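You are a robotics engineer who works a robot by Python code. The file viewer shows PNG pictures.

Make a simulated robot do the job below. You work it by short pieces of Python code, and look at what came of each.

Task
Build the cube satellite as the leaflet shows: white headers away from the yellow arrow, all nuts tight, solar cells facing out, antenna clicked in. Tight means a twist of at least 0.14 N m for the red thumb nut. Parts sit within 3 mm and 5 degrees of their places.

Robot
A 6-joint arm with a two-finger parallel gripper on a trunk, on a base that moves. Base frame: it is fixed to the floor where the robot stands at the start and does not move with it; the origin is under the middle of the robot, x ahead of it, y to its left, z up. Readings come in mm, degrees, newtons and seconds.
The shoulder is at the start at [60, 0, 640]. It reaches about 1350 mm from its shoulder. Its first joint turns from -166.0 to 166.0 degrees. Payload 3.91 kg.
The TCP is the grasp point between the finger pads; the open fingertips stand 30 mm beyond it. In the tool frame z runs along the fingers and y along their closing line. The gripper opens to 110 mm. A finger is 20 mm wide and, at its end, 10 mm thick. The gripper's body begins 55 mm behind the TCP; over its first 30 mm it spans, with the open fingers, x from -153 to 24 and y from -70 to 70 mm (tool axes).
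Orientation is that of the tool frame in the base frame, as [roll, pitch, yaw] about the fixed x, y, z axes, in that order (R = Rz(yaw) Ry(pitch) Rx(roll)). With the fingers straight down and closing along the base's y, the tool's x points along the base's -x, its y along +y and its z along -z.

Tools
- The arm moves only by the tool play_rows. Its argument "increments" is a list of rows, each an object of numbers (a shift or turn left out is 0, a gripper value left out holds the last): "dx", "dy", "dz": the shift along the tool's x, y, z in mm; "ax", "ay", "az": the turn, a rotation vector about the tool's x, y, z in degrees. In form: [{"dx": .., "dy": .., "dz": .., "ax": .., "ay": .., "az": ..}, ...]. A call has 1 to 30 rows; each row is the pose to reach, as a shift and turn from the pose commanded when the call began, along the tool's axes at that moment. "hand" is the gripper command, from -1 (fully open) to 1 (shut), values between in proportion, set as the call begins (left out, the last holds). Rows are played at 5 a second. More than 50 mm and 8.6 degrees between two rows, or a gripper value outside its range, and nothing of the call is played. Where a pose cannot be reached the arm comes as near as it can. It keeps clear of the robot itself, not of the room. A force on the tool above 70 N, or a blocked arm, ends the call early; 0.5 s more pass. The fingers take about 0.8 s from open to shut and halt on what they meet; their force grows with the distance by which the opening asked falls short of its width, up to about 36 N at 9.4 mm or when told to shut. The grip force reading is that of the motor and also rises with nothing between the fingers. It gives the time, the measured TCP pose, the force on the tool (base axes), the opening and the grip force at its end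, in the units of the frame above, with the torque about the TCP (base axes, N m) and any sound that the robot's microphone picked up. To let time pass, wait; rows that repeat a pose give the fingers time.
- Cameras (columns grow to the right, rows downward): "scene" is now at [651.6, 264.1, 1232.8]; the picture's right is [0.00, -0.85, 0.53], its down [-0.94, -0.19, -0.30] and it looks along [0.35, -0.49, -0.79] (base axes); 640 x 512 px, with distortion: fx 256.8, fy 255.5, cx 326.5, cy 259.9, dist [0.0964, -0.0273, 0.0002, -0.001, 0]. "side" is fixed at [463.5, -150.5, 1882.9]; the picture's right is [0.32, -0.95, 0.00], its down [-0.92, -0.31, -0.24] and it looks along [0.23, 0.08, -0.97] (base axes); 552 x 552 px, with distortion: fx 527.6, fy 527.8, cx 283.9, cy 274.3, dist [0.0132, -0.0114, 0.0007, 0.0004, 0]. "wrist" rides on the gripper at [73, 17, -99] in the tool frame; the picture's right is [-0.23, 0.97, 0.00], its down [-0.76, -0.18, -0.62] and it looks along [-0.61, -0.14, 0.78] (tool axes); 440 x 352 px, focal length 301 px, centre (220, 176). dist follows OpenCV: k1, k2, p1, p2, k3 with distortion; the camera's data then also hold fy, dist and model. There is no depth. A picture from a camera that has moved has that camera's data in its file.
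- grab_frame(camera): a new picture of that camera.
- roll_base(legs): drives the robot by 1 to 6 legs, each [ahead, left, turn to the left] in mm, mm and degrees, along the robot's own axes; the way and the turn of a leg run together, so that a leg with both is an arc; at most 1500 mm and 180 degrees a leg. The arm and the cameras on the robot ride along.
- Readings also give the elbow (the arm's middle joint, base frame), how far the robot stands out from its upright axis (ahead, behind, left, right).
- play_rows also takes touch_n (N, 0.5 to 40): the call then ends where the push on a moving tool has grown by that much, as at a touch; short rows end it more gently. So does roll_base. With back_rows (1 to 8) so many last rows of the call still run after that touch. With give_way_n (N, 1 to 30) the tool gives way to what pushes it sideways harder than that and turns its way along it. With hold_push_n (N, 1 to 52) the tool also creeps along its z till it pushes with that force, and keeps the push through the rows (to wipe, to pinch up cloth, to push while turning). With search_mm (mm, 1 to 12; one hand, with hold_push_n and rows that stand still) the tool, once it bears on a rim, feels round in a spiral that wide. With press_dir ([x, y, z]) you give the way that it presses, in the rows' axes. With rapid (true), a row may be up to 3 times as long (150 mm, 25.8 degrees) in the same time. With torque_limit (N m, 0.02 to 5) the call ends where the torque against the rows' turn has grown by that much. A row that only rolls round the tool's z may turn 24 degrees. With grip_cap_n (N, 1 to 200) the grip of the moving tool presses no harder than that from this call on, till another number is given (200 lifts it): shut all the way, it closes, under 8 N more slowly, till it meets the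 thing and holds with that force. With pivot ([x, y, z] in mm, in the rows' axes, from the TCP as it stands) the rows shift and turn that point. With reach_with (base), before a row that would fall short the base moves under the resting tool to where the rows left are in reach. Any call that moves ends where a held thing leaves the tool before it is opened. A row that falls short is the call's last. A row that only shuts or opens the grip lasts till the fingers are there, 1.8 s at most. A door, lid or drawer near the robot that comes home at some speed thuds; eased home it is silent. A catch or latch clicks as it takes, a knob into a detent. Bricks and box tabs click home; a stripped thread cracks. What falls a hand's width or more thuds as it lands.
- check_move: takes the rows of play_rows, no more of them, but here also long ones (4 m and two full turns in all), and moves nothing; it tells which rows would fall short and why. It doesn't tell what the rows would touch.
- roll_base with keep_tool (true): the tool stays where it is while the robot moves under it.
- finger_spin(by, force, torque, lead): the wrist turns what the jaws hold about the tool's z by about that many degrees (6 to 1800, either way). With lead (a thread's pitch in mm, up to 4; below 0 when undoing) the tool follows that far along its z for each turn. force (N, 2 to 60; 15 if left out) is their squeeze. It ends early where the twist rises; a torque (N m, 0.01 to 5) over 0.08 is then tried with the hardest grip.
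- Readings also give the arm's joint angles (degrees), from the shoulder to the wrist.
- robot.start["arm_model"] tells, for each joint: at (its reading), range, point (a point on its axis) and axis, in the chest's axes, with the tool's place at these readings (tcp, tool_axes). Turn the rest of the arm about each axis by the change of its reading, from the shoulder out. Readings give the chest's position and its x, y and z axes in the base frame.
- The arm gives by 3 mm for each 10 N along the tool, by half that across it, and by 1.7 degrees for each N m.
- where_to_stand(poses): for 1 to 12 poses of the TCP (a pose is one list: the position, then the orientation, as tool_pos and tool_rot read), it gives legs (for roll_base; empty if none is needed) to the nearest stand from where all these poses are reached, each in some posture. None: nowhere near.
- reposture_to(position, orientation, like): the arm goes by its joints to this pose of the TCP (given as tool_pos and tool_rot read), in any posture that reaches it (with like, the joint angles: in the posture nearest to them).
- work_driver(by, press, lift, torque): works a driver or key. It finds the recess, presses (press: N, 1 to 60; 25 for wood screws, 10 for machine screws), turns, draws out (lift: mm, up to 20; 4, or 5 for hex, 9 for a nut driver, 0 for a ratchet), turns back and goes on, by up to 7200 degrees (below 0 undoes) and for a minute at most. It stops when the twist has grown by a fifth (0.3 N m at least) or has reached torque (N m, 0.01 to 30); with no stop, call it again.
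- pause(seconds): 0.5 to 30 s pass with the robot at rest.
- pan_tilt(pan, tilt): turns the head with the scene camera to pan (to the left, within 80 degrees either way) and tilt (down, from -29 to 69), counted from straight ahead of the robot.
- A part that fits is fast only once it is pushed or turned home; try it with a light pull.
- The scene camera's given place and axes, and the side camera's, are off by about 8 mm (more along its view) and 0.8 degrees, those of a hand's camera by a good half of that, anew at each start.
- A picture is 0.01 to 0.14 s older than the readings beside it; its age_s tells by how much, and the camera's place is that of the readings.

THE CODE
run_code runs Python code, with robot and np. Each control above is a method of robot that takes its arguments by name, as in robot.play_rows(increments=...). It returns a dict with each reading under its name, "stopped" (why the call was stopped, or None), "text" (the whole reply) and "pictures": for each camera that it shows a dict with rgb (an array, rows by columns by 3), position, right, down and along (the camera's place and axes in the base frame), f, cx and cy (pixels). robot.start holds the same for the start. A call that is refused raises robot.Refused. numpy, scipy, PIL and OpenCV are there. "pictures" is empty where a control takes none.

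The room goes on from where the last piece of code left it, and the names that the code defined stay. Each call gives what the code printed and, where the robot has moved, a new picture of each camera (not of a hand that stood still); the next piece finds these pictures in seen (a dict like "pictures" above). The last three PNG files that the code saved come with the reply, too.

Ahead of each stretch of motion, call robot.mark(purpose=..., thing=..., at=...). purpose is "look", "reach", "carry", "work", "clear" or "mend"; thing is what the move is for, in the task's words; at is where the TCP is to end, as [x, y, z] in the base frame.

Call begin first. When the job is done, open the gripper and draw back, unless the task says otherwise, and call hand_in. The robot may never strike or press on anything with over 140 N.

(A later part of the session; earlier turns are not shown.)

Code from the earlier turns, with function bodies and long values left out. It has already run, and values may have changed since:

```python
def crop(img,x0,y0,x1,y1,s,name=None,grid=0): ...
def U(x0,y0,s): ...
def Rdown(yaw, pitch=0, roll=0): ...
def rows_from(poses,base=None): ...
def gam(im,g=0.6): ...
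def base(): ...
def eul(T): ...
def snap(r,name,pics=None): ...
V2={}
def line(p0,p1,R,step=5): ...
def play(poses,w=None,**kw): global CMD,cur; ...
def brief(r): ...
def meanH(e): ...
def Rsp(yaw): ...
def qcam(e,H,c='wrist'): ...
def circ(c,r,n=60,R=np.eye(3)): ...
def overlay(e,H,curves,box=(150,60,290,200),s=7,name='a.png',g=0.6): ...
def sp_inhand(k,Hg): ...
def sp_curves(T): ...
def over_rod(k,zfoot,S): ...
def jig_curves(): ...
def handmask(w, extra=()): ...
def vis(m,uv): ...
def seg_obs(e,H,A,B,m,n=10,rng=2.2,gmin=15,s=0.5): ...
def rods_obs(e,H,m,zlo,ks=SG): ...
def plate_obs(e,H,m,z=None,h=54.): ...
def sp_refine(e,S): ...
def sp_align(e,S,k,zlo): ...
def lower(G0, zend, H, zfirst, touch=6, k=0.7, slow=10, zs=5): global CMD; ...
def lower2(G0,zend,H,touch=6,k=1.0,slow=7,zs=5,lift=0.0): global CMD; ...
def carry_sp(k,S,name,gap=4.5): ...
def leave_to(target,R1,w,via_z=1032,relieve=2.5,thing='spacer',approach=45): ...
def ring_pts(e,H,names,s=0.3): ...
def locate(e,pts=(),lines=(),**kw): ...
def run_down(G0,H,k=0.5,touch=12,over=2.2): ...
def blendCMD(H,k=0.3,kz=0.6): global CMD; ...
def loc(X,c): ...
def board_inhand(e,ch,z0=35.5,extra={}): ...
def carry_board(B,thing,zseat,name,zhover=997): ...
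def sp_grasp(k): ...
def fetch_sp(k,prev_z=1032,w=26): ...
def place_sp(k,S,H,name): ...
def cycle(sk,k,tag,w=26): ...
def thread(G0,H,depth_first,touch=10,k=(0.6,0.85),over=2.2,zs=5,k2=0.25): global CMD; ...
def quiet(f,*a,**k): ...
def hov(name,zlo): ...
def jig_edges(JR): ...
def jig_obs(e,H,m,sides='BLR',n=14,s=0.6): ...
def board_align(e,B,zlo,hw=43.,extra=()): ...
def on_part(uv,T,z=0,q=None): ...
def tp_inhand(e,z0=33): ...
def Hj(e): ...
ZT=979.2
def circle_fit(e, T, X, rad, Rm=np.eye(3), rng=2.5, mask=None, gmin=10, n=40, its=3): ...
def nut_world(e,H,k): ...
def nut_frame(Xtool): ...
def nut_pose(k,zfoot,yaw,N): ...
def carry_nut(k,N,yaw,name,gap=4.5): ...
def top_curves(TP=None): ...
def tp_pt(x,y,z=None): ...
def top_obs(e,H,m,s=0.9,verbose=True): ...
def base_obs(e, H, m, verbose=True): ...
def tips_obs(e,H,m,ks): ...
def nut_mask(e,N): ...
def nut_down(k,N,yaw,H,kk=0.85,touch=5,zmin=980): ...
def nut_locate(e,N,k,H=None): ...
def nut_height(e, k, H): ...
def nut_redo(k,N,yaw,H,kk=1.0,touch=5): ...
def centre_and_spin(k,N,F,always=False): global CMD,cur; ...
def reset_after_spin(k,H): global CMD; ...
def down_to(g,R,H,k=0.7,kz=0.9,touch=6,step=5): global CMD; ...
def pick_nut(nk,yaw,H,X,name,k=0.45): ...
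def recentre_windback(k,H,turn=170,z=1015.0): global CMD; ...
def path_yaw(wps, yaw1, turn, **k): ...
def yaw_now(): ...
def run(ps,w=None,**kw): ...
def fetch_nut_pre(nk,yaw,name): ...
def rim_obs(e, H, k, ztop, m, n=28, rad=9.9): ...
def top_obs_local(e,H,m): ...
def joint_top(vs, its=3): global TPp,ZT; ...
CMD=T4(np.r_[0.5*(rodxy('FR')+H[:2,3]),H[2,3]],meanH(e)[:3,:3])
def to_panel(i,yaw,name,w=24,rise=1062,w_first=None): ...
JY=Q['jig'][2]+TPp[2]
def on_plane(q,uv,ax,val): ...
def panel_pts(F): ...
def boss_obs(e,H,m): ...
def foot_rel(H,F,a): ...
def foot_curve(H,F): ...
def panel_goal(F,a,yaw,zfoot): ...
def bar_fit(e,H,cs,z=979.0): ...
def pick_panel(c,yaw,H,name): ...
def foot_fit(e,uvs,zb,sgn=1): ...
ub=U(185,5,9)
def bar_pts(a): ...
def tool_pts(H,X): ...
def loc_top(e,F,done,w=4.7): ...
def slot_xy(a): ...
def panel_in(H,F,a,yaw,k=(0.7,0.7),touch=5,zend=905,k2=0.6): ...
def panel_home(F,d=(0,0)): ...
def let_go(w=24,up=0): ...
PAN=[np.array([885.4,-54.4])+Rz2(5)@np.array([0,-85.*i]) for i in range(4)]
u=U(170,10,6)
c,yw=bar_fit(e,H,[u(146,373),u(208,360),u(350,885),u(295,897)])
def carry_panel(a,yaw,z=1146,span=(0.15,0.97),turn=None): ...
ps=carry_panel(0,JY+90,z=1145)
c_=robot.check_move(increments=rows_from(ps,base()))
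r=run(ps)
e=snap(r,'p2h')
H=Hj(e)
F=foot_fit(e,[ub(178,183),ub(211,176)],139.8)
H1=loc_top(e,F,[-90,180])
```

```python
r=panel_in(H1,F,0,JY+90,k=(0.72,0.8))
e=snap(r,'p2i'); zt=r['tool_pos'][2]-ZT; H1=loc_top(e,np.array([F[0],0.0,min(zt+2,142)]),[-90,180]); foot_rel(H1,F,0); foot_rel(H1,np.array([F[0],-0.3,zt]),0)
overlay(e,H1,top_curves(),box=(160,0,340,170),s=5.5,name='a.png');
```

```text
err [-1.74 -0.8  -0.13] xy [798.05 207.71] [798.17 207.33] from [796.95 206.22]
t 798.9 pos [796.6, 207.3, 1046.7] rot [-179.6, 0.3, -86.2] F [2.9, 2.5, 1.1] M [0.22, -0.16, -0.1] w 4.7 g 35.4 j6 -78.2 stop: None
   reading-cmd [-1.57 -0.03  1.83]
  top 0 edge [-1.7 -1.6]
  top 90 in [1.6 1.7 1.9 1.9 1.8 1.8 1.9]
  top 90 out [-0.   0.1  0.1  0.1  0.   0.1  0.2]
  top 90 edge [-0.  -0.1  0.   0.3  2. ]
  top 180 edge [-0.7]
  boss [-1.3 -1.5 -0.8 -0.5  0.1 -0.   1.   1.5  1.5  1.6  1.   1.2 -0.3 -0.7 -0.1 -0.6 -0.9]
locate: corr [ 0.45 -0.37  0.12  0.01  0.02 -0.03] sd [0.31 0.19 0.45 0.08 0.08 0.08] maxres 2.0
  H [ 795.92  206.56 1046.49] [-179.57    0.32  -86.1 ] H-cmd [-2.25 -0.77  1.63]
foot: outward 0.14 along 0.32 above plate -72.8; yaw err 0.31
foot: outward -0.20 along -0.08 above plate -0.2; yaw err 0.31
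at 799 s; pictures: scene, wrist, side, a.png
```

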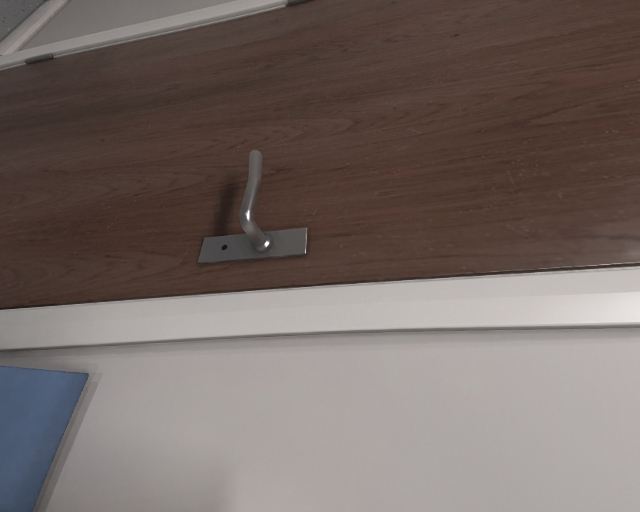

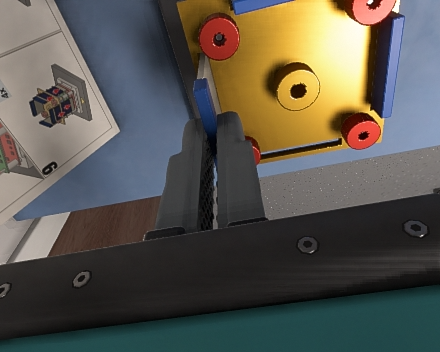

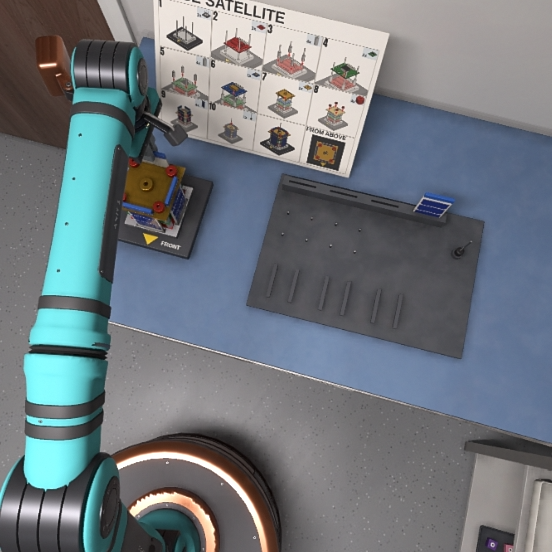

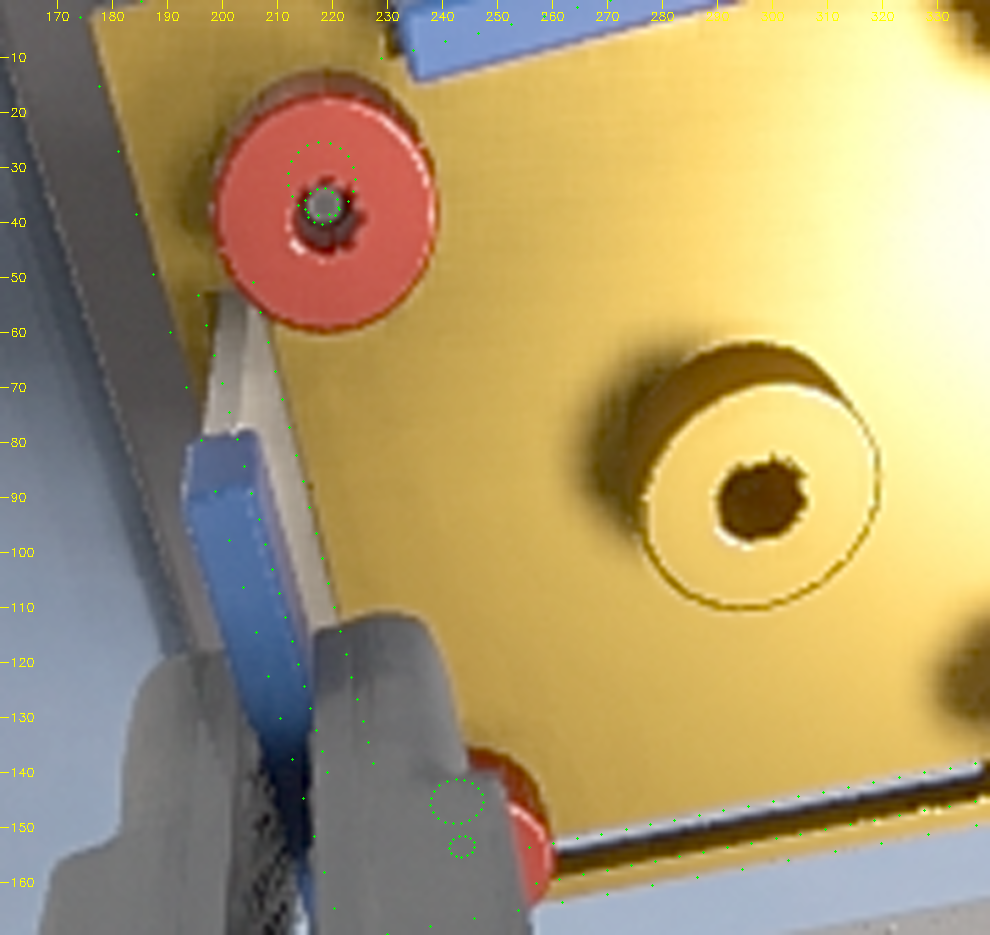

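```python
r=panel_home(F,(0.8,0.6))
e=snap(r,'p2j'); H=Hj(e); foot_rel(H,F,0); print('foot z',H[2,3]-F[2],CMD[:3,3])
overlay(e,H,[],box=(160,20,340,200),s=5,name='a.png');
```

```text
t 802.0 pos [797.1, 209.0, 1011.7] rot [180.0, -0.1, -86.1] F [-0.9, 1.3, 1.8] M [-0.07, 0.04, -0.03] w 4.7 g 35.8 j6 -78.1 stop: stopped in row 11: the force on the tool changed by as much as was asked; the commanded pose now lies on the row's line, as far along as the tool got
   CMD on line [ 798.97  207.93 1011.7 ]
foot: outward -0.21 along 0.68 above plate -107.7; yaw err 0.31
foot z 871.7535992180633 [ 798.97  207.93 1011.7 ]
at 802 s; pictures: scene, wrist, side, a.png
```

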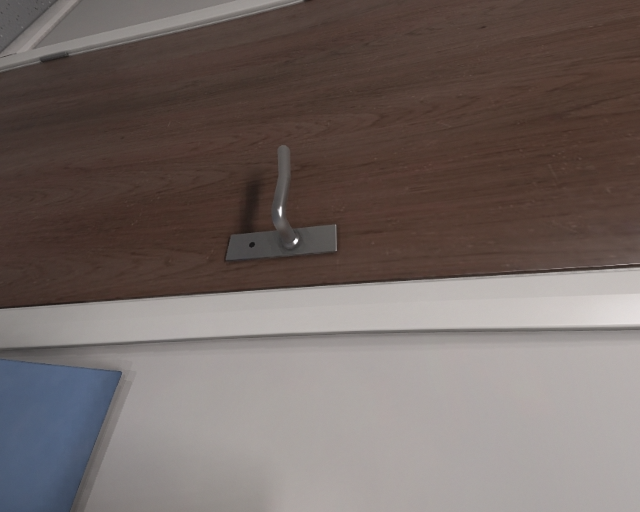

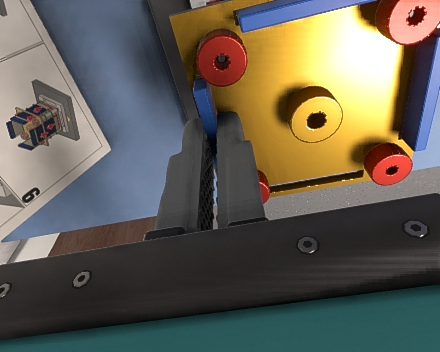

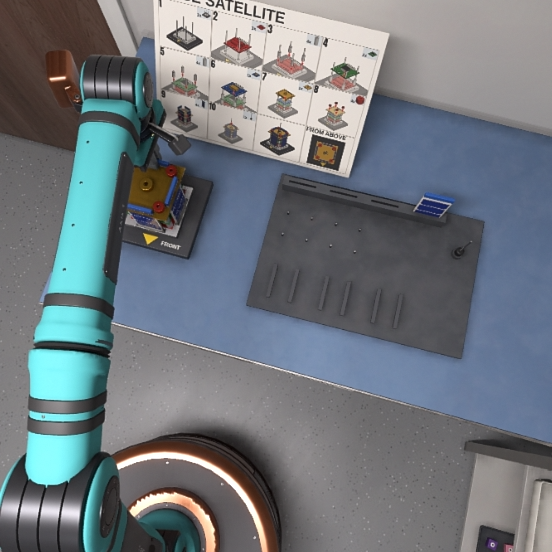

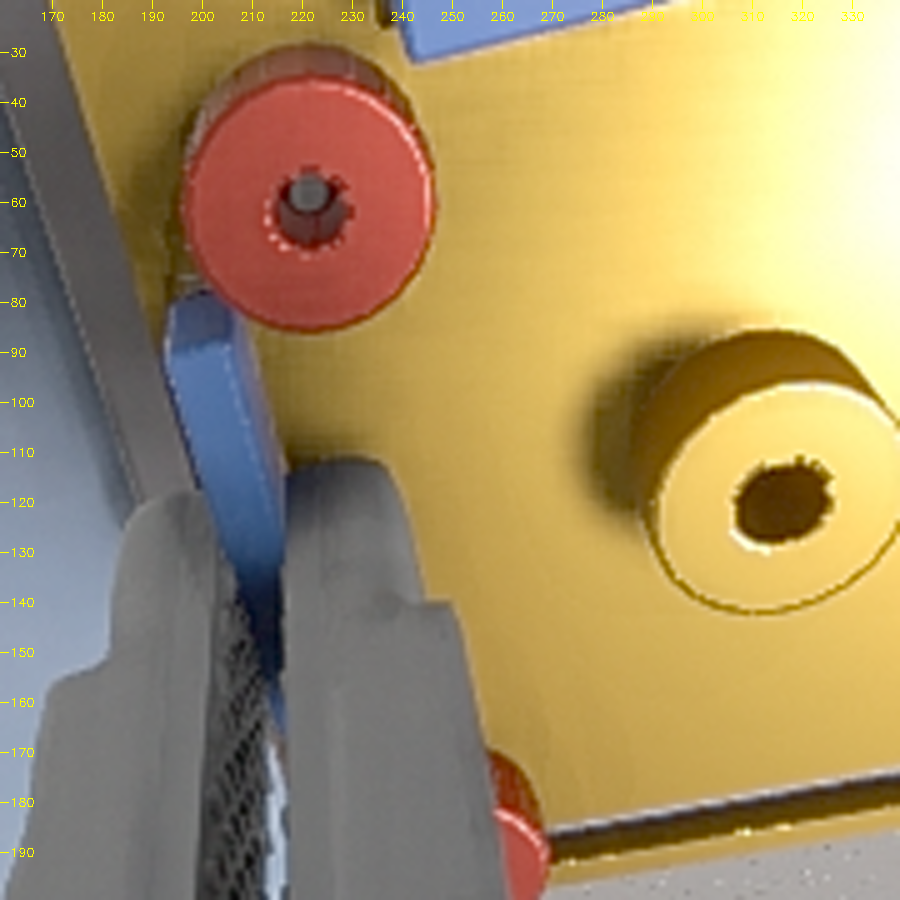

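```python
r=let_go(up=1.0); snap(r,'p2r')
p0,_=base(); g=np.r_[PAN[3],1023.]
ps=path_yaw([np.r_[p0[:2],1064],np.r_[g[:2]+[-12,20],1058],g],95,95-yaw_now(),blend=25,rot_span=(0.12,0.85))
ps2=ps+[(np.r_[PAN[3],999.],Rdown(95)),(np.r_[PAN[3],1045.],Rdown(95)),(np.r_[PAN[3],1090.],Rdown(95)),(np.r_[PAN[3]+[-30,80],1120.],Rdown(85))]
c_=robot.check_move(increments=rows_from(ps2,base())); print(len(ps),c_['text'])
assert 'every row is in reach' in c_['text']
e,H=to_panel(3,95,'p3a',w=24,rise=1064)
crop(gam(e['pics']['wrist']['rgb'],0.7),170,10,270,180,6,'a.png',10)
```

```text
t 802.6 pos [797.5, 208.7, 1012.1] rot [180.0, -0.2, -86.1] F [-0.6, 0.3, 0.1] M [0.01, 0.05, -0.01] w 23.8 g 0.1 j6 -78.1 stop: None
   reading-cmd [-1.47  0.77 -0.6 ]
16 every row is in reach
t 807.2 pos [909.3, -307.5, 1022.0] rot [179.8, 0.0, -85.0] F [-1.3, -0.2, -0.1] M [0.04, 0.01, 0.01] w 23.8 g 0.0 j6 -114.9 stop: None
   reading-cmd [ 1.68  0.93 -1.  ]
[ 908.23 -307.77 1021.87] [179.82   0.12 -85.03]
at 807 s; pictures: scene, wrist, side, a.png
```

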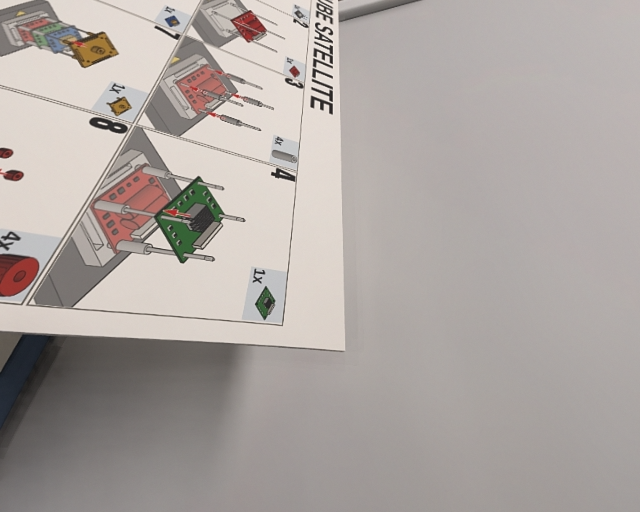

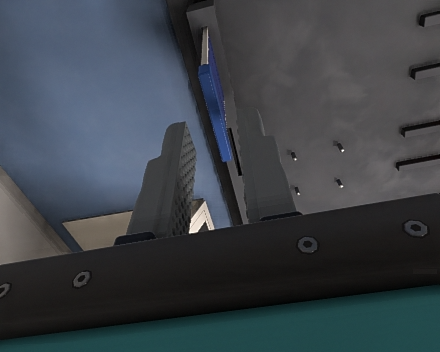

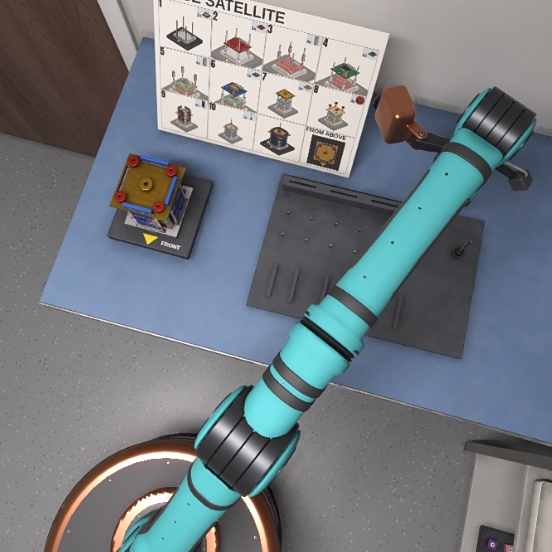

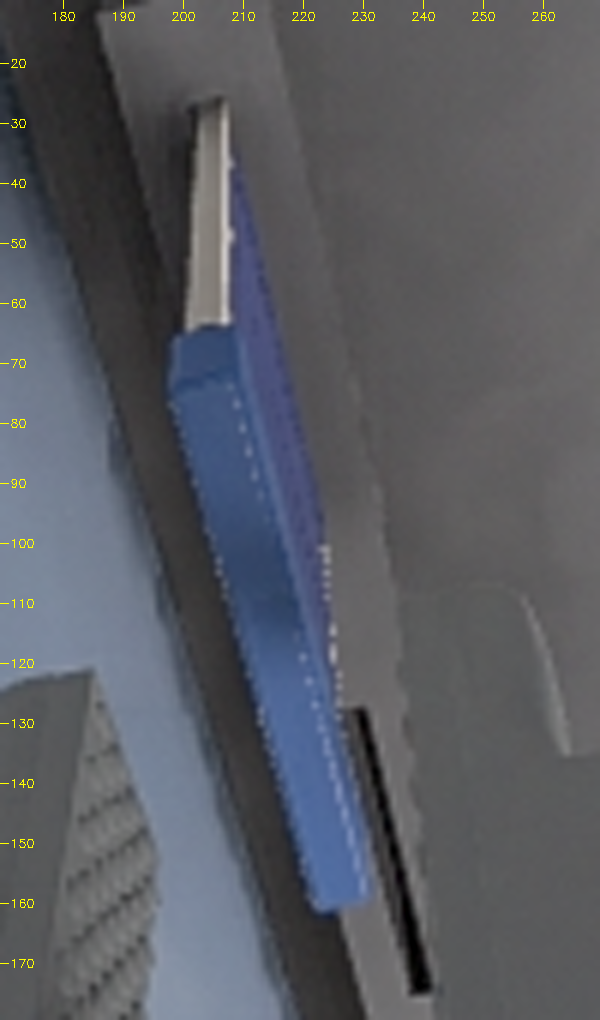

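```python
u=U(170,10,6)
c,yw=bar_fit(e,H,[u(169,392),u(233,378),u(369,903),u(314,915)])
assert np.linalg.norm(c[:2]-PAN[3])<3
e=pick_panel(c+[0.3,0,0],95,H,'p3g'); Hg=meanH(e)
crop(gam(e['pics']['wrist']['rgb'],0.7),170,10,270,150,7,'a.png',10)
ps=carry_panel(90,JY,z=round(Hg[2,3]-858+1005.5),span=(0.15,0.9))
print(len(ps),[(p.round(0).tolist(),round(float(np.degrees(np.arctan2(-R_[1,0],-R_[0,0]))))) for p,R_ in ps])
if len(ps)<=30: print(robot.check_move(increments=rows_from(ps,base()))['text'])
```

```text
[[912.7, -333.2, 979.0], [907.3, -333.5, 979.0], [902.7, -280.1, 979.0], [908.3, -279.5, 979.0]] [ 907.74 -306.56  979.  ] len 53.9 53.6 yaw 94.84
t 808.8 pos [907.1, -307.4, 999.2] rot [179.8, 0.0, -85.0] F [-1.5, -0.4, 0.4] M [-0.01, 0.01, 0.03] w 23.8 g 0.0 j6 -114.9 stop: None
   reading-cmd [-0.94 -0.84 -0.1 ]
t 810.0 pos [906.9, -307.7, 999.2] rot [-179.6, 0.2, -84.6] F [1.3, -0.4, 1.5] M [0.0, -0.04, -0.04] w 4.8 g 36.0 j6 -115.4 stop: None
    ['mean force: [0.38, -0.04, 0.41]']
   reading-cmd [-1.14 -1.14 -0.1 ]
[ 907.48 -307.36  999.42] [-179.67    0.24  -84.59]
21 [([908.0, -307.0, 1013.0], 95), ([908.0, -307.0, 1041.0], 95), ([907.0, -302.0, 1075.0], 95), ([899.0, -276.0, 1096.0], 93), ([890.0, -244.0, 1103.0], 87), ([880.0, -211.0, 1110.0], 80), ([871.0, -179.0, 1116.0], 74), ([862.0, -146.0, 1123.0], 68), ([852.0, -113.0, 1130.0], 61), ([843.0, -81.0, 1136.0], 55), ([833.0, -48.0, 1143.0], 49), ([824.0, -15.0, 1149.0], 42), ([814.0, 18.0, 1152.0], 36), ([805.0, 51.0, 1152.0], 29), ([795.0, 84.0, 1151.0], 23), ([785.0, 117.0, 1150.0], 17), ([776.0, 151.0, 1149.0], 10), ([766.0, 184.0, 1149.0], 4), ([756.0, 217.0, 1148.0], 4), ([750.0, 239.0, 1147.0], 4), ([747.0, 250.0, 1147.0], 4)]
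every row is in reach
at 810 s; pictures: scene, wrist, side, a.png
```

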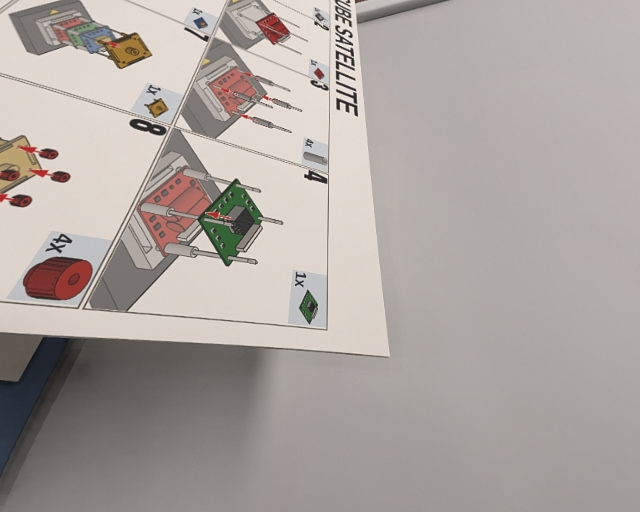

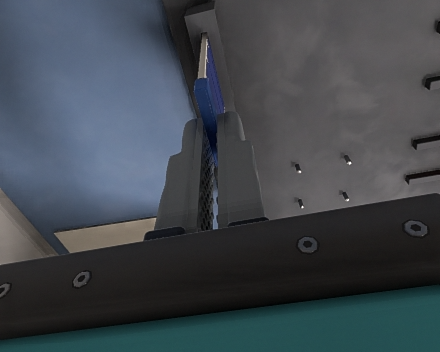

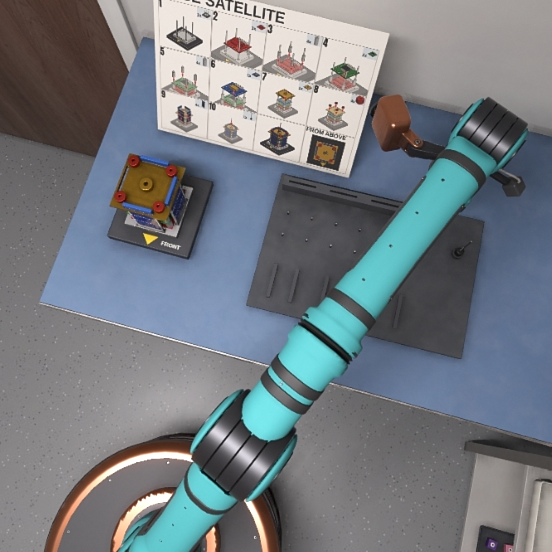

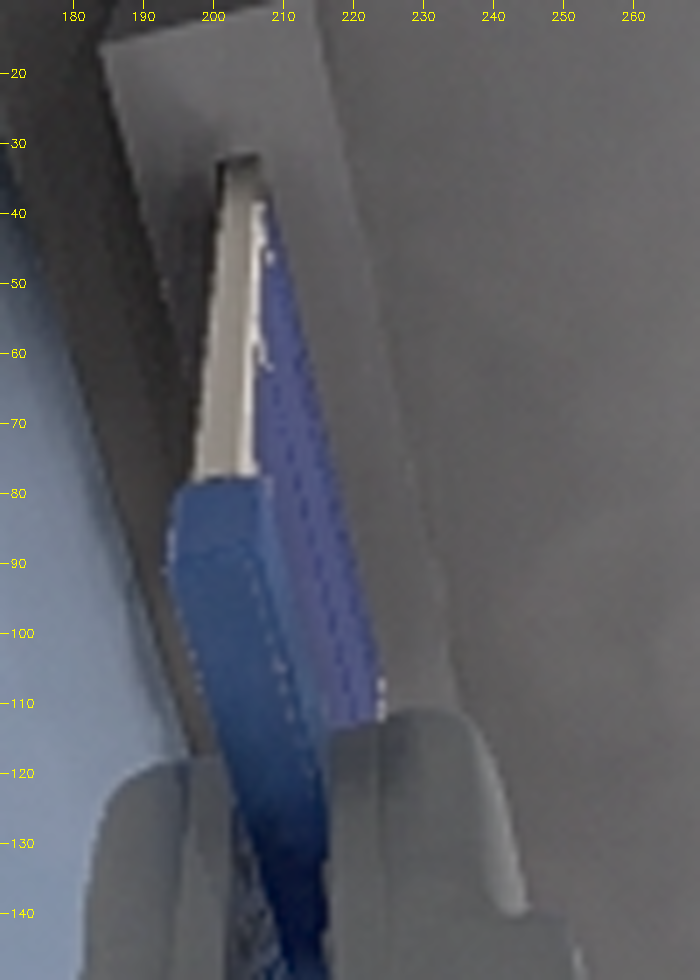

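```python
p0,_=base(); s=slot_xy(90); z=1147
ps=path_yaw([np.r_[p0[:2],1090],np.r_[p0[:2]*0.4+s*0.6,z+16],np.r_[s,z]],JY,JY-yaw_now(),blend=40,rot_span=(0.15,0.9),step=34)
r=run(ps); e=snap(r,'p3h'); H=Hj(e); print(H[:3,3],eul(H))
overlay(e,H,top_curves(),box=(70,0,260,140),s=5.5,name='a.png')
crop(gam(e['pics']['wrist']['rgb'],0.8),185,5,245,115,9,'b.png',5)
```

```text
t 815.6 pos [743.5, 249.9, 1147.9] rot [179.9, 0.2, -176.3] F [1.6, -0.1, 1.5] M [0.05, -0.02, -0.01] w 4.8 g 36.3 j6 16.4 stop: None
   reading-cmd [-3.33 -0.52  0.9 ]
[ 742.78  250.14 1148.13] [ 179.88    0.16 -176.18]
at 816 s; pictures: scene, wrist, side, a.png, b.png
```

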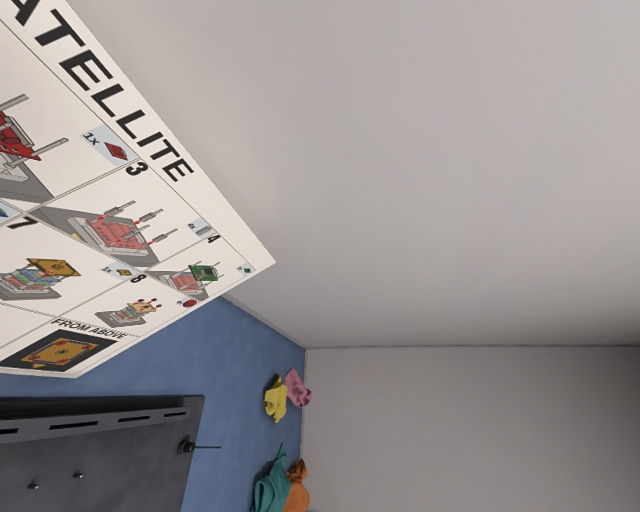

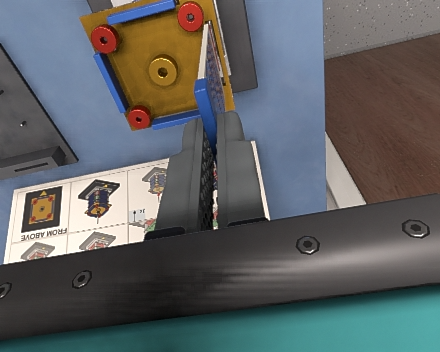

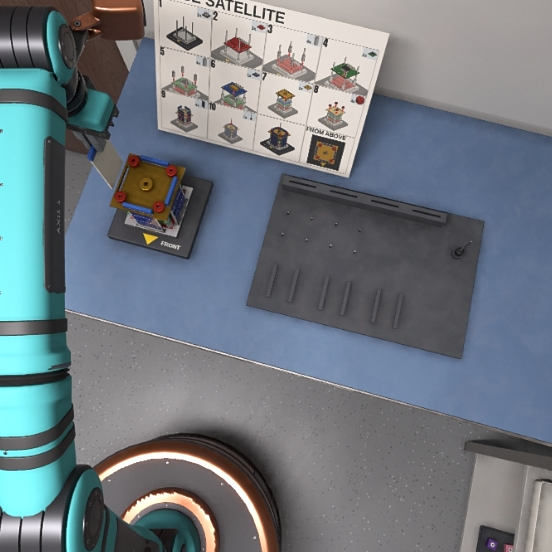

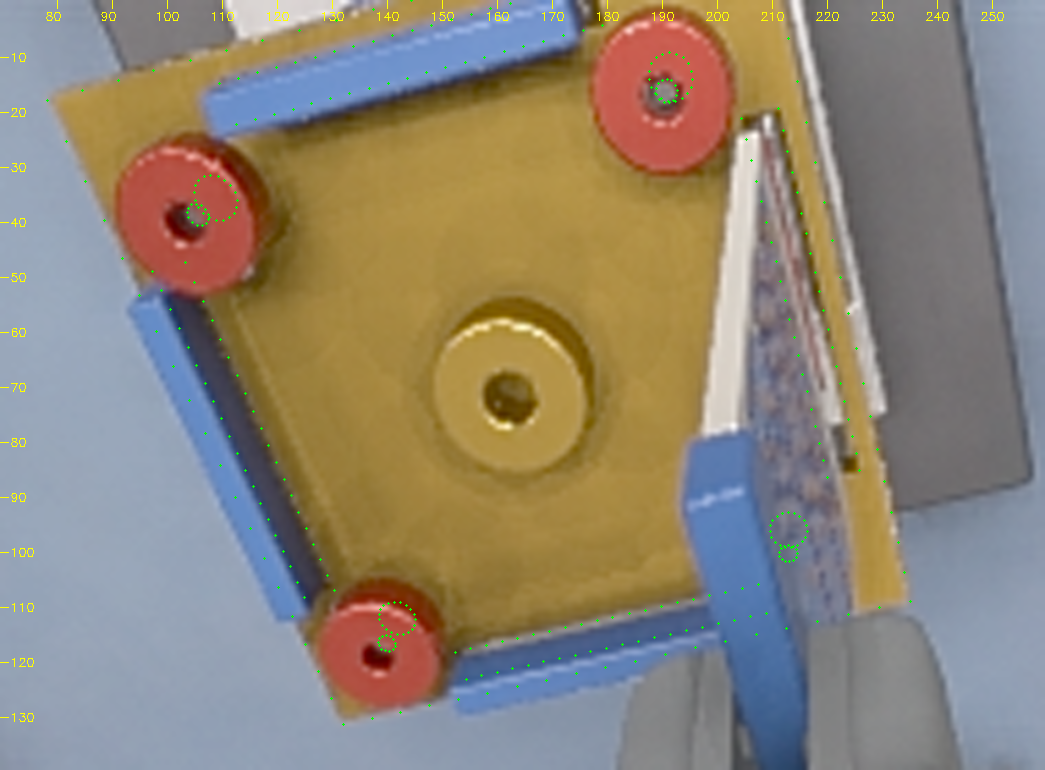

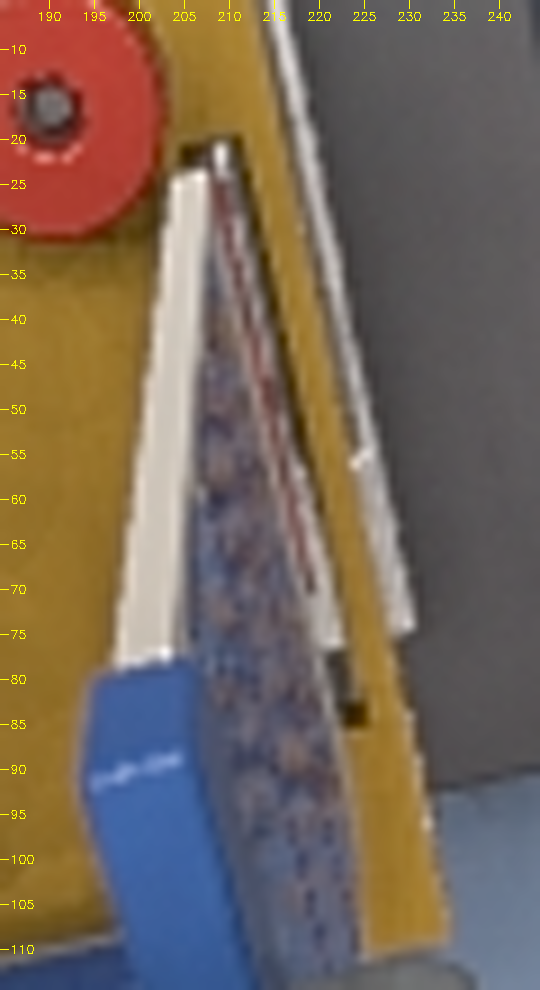

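```python
F=foot_fit(e,[ub(171,174),ub(208,167)],141.4); print(F)
H1=loc_top(e,F,[-90,180,0]); foot_rel(H,F,90); foot_rel(H1,F,90)
overlay(e,H1,top_curves()+[circ(tp_pt(0,0,ZT+12),4.2),circ(tp_pt(0,0,ZT+12),12)],box=(70,0,260,140),s=5.5,name='a.png');
```

```text
foot corners [[27.99, -1.99, 141.4], [27.8, 1.09, 141.4]]
[  1.3   -0.45 141.4 ]
  top 0 edge [-0.3]
  top 270 edge [-0.1 -0.4  0.2]
  boss [-0.2 -0.3 -0.4 -0.4 -0.1 -0.3  0.1  0.2 -0.   0.2  0.1  0.3  0.2  0.1  0.1 -0.  -0.1 -0.5]
locate: corr [ 0.01  0.2  -0.01 -0.01  0.   -0.  ] sd [0.33 0.33 0.55 0.08 0.08 0.08] maxres 0.5
  H [ 743.05  250.09 1147.99] [ 179.87    0.15 -176.17] H-cmd [-3.78 -0.33  0.99]
foot: outward -0.19 along 4.97 above plate 27.2; yaw err 0.23
foot: outward -0.23 along 4.71 above plate 27.1; yaw err 0.24
at 816 s; pictures: a.png
```

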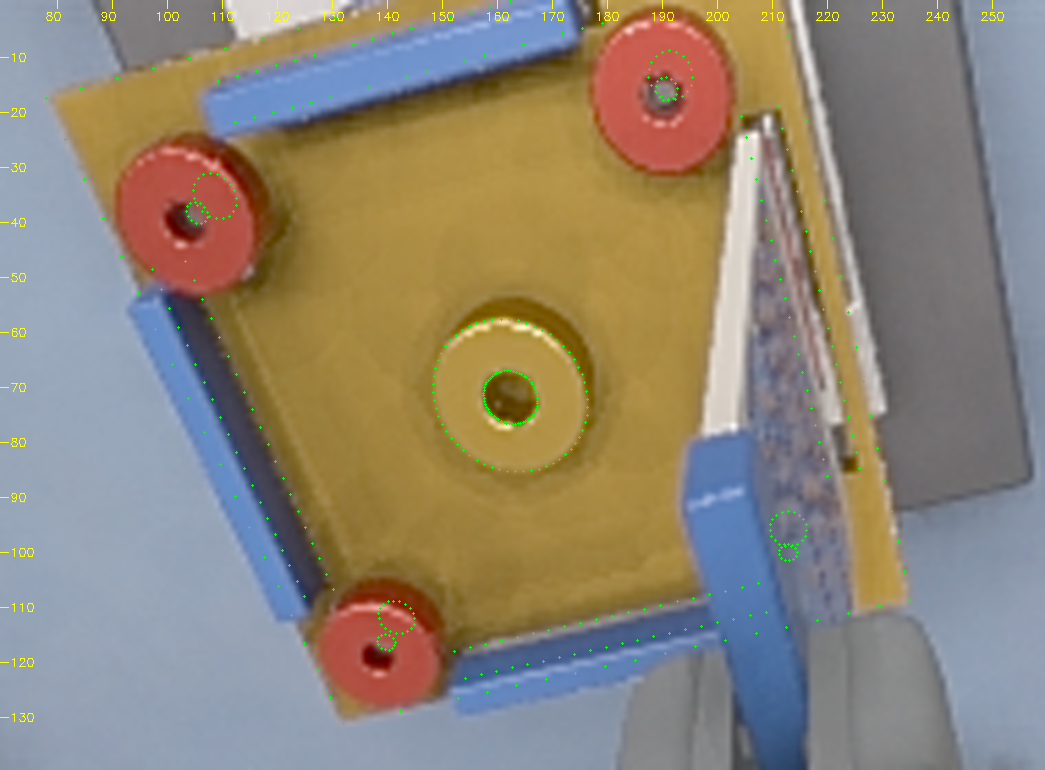

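```python
F=F+[0.4,0,0]
R=Rdown(JY); G=panel_goal(F,90,JY,ZT+8)
err=(H1@np.r_[F,1])[:3]-(CMD@np.r_[F,1])[:3]
g=G[:3,3]-np.array([0.8,0.6,0.5])*err; p0,_=base()
ps=[(np.r_[g[:2],p0[2]-4],R)]+line(np.r_[g[:2],p0[2]-4],g,R,5)
r=play(ps,touch_n=5); e=snap(r,'p3h2')
H1=loc_top(e,F,[-90,180,0]); foot_rel(H1,F,90)
overlay(e,H1,top_curves()+[circ(tp_pt(0,0,ZT+12),4.2),circ(tp_pt(0,0,ZT+12),12)],box=(140,0,260,130),s=7,name='a.png');
```

```text
t 816.9 pos [748.5, 250.8, 1129.2] rot [179.9, 0.2, -176.3] F [-0.4, 1.0, 0.2] M [0.03, 0.01, -0.04] w 4.8 g 36.1 j6 16.2 stop: None
   reading-cmd [-2.73 -0.17  0.81]
  top 0 edge [-0.6]
  top 270 edge [-1.4 -1.5 -0.7]
  boss [-0.9 -0.3 -0.   0.2  0.8  0.9  1.   1.   0.7  0.4  0.1 -0.1 -0.5 -1.  -1.  -1.1 -1.2 -0.9]
locate: corr [-0.13 -0.45 -0.26  0.03 -0.   -0.01] sd [0.32 0.34 0.58 0.08 0.08 0.08] maxres 0.5
  H [ 748.59  249.57 1129.18] [ 179.93    0.13 -176.14] H-cmd [-2.64 -1.4   0.79]
foot: outward -1.24 along -0.32 above plate 8.3; yaw err 0.27
at 817 s; pictures: scene, wrist, side, a.png
```

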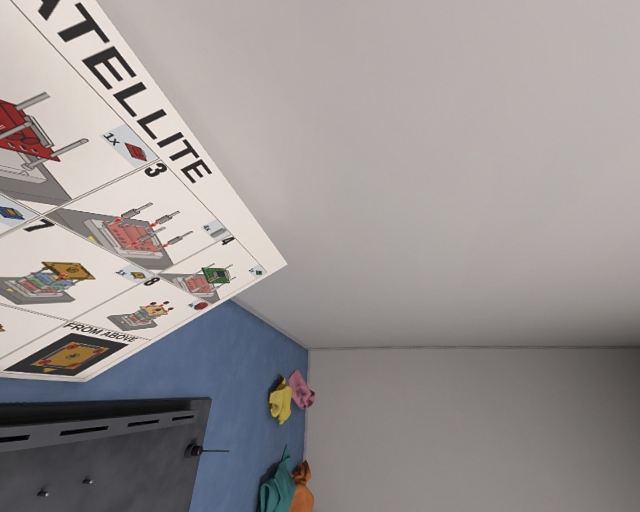

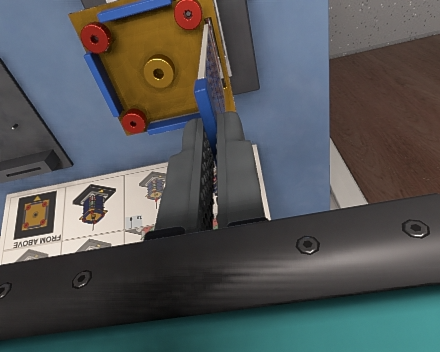

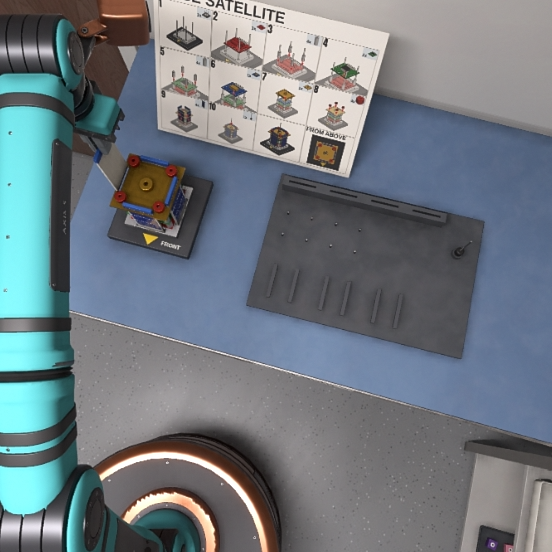

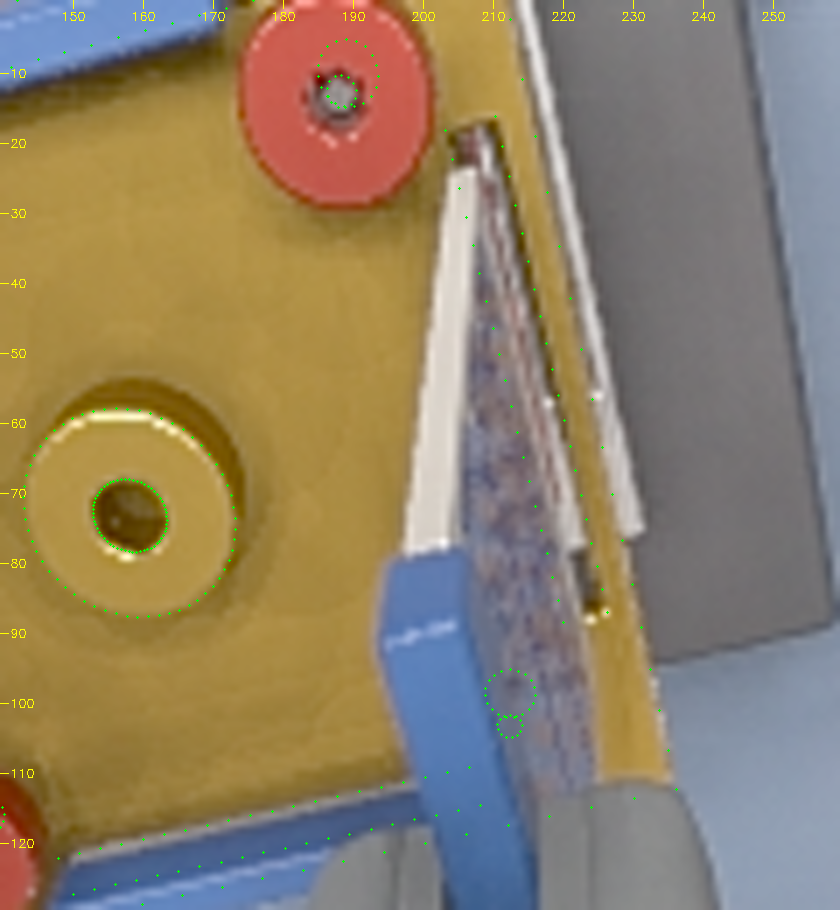

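```python
r=panel_in(H1,F,90,JY,k=(0.9,0.9),k2=0.85)
e=snap(r,'p3i'); zt=r['tool_pos'][2]-ZT; H1=loc_top(e,np.array([F[0],-0.4,min(zt+2,142)]),[-90,180,0]); foot_rel(H1,F,90); foot_rel(H1,np.array([F[0]*0.7,-0.4,zt]),90)
overlay(e,H1,top_curves(),box=(100,0,280,170),s=5.5,name='a.png');
```

```text
err [-2.34 -1.22  0.78] xy [750.6  252.07] [749.98 251.74] from [751.23 250.97]
t 821.1 pos [746.8, 250.9, 1047.1] rot [179.8, 0.2, -176.3] F [-0.2, 0.6, -0.5] M [0.06, -0.01, -0.03] w 4.8 g 36.0 j6 16.2 stop: None
   reading-cmd [-3.18 -0.84  1.09]
  top 270 edge [-1.7]
  boss [-1.3 -0.3  0.2  0.6  1.2  1.2  1.2  1.2  0.5  0.5 -0.2 -0.5 -0.8 -1.5 -1.5 -1.5 -1.4 -1.1]
locate: corr [-0.07 -0.49 -0.33  0.01 -0.   -0.  ] sd [0.31 0.3  0.54 0.08 0.08 0.08] maxres 0.8
  H [ 747.29  250.16 1047.26] [ 179.78    0.15 -176.24] H-cmd [-2.69 -1.59  1.25]
foot: outward -0.21 along 0.88 above plate -73.6; yaw err 0.17
foot: outward -0.44 along 0.57 above plate 0.2; yaw err 0.17
at 821 s; pictures: scene, wrist, side, a.png
```

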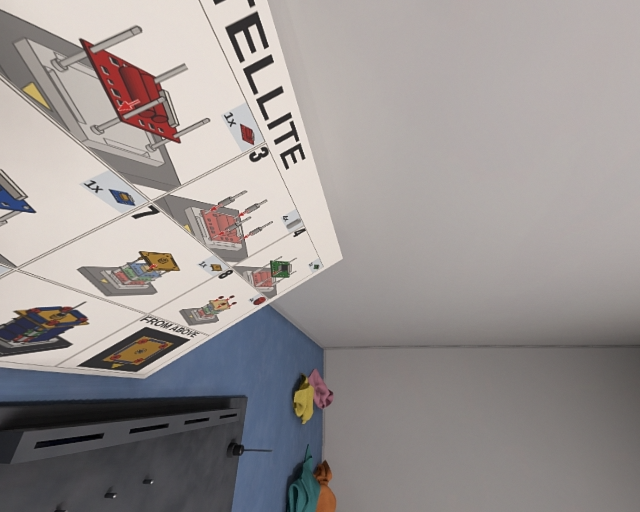

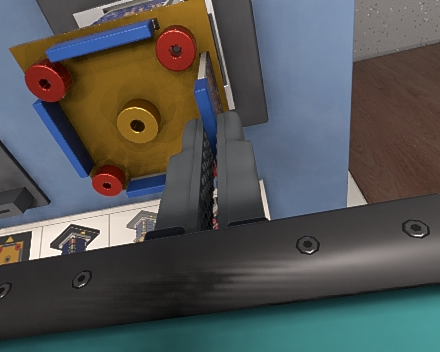

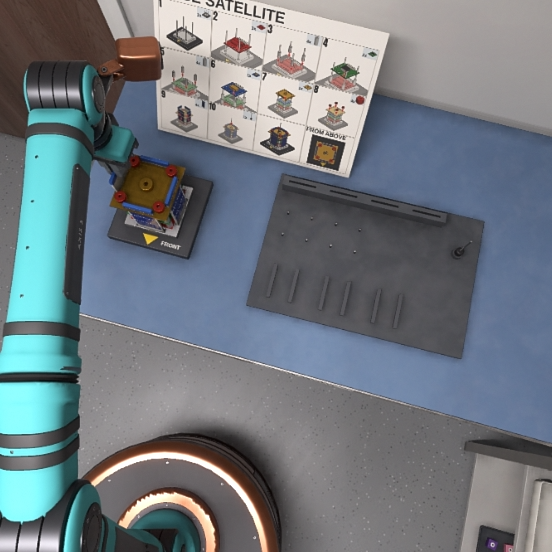

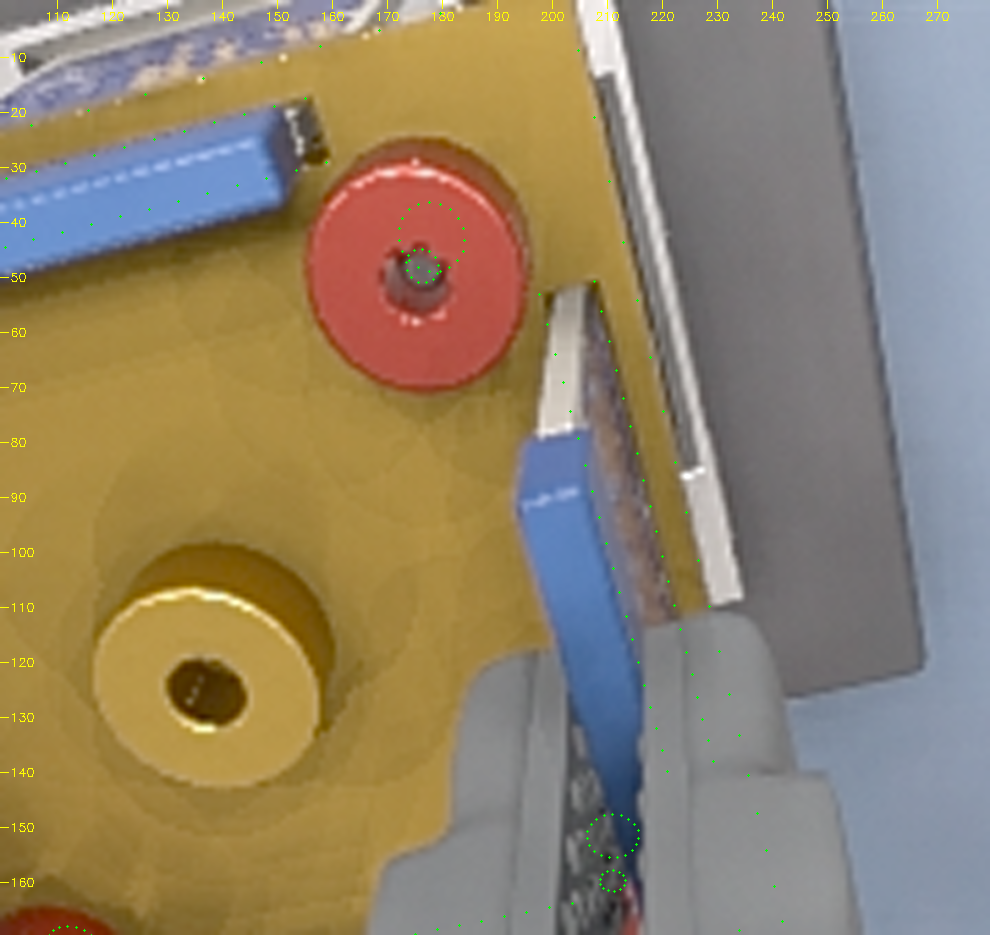

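```python
r=panel_home(F,(0.3,0.2))
e=snap(r,'p3j'); H=Hj(e); foot_rel(H,F,90); print('foot z',H[2,3]-F[2],CMD[:3,3])
overlay(e,H,[],box=(100,20,280,200),s=5,name='a.png');
crop(gam(V2['p0j']['pics']['scene']['rgb'],0.6),200,440,280,480,12,'b.png',10)
crop(gam(V2['p2a']['pics']['wrist']['rgb'],0.6),180,185,225,240,16,'c.png',10);
```

```text
t 824.1 pos [747.5, 251.7, 1013.0] rot [179.9, 0.3, -176.3] F [0.7, 1.4, 1.5] M [0.0, -0.04, 0.03] w 4.8 g 36.1 j6 16.3 stop: stopped in row 11: the force on the tool changed by as much as was asked; the commanded pose now lies on the row's line, as far along as the tool got
   CMD on line [ 750.28  251.94 1013.  ]
foot: outward 0.70 along 1.10 above plate -107.4; yaw err 0.20
foot z 872.140543098974 [ 750.28  251.94 1013.  ]
at 824 s; pictures: scene, wrist, side, a.png, b.png, c.png
```

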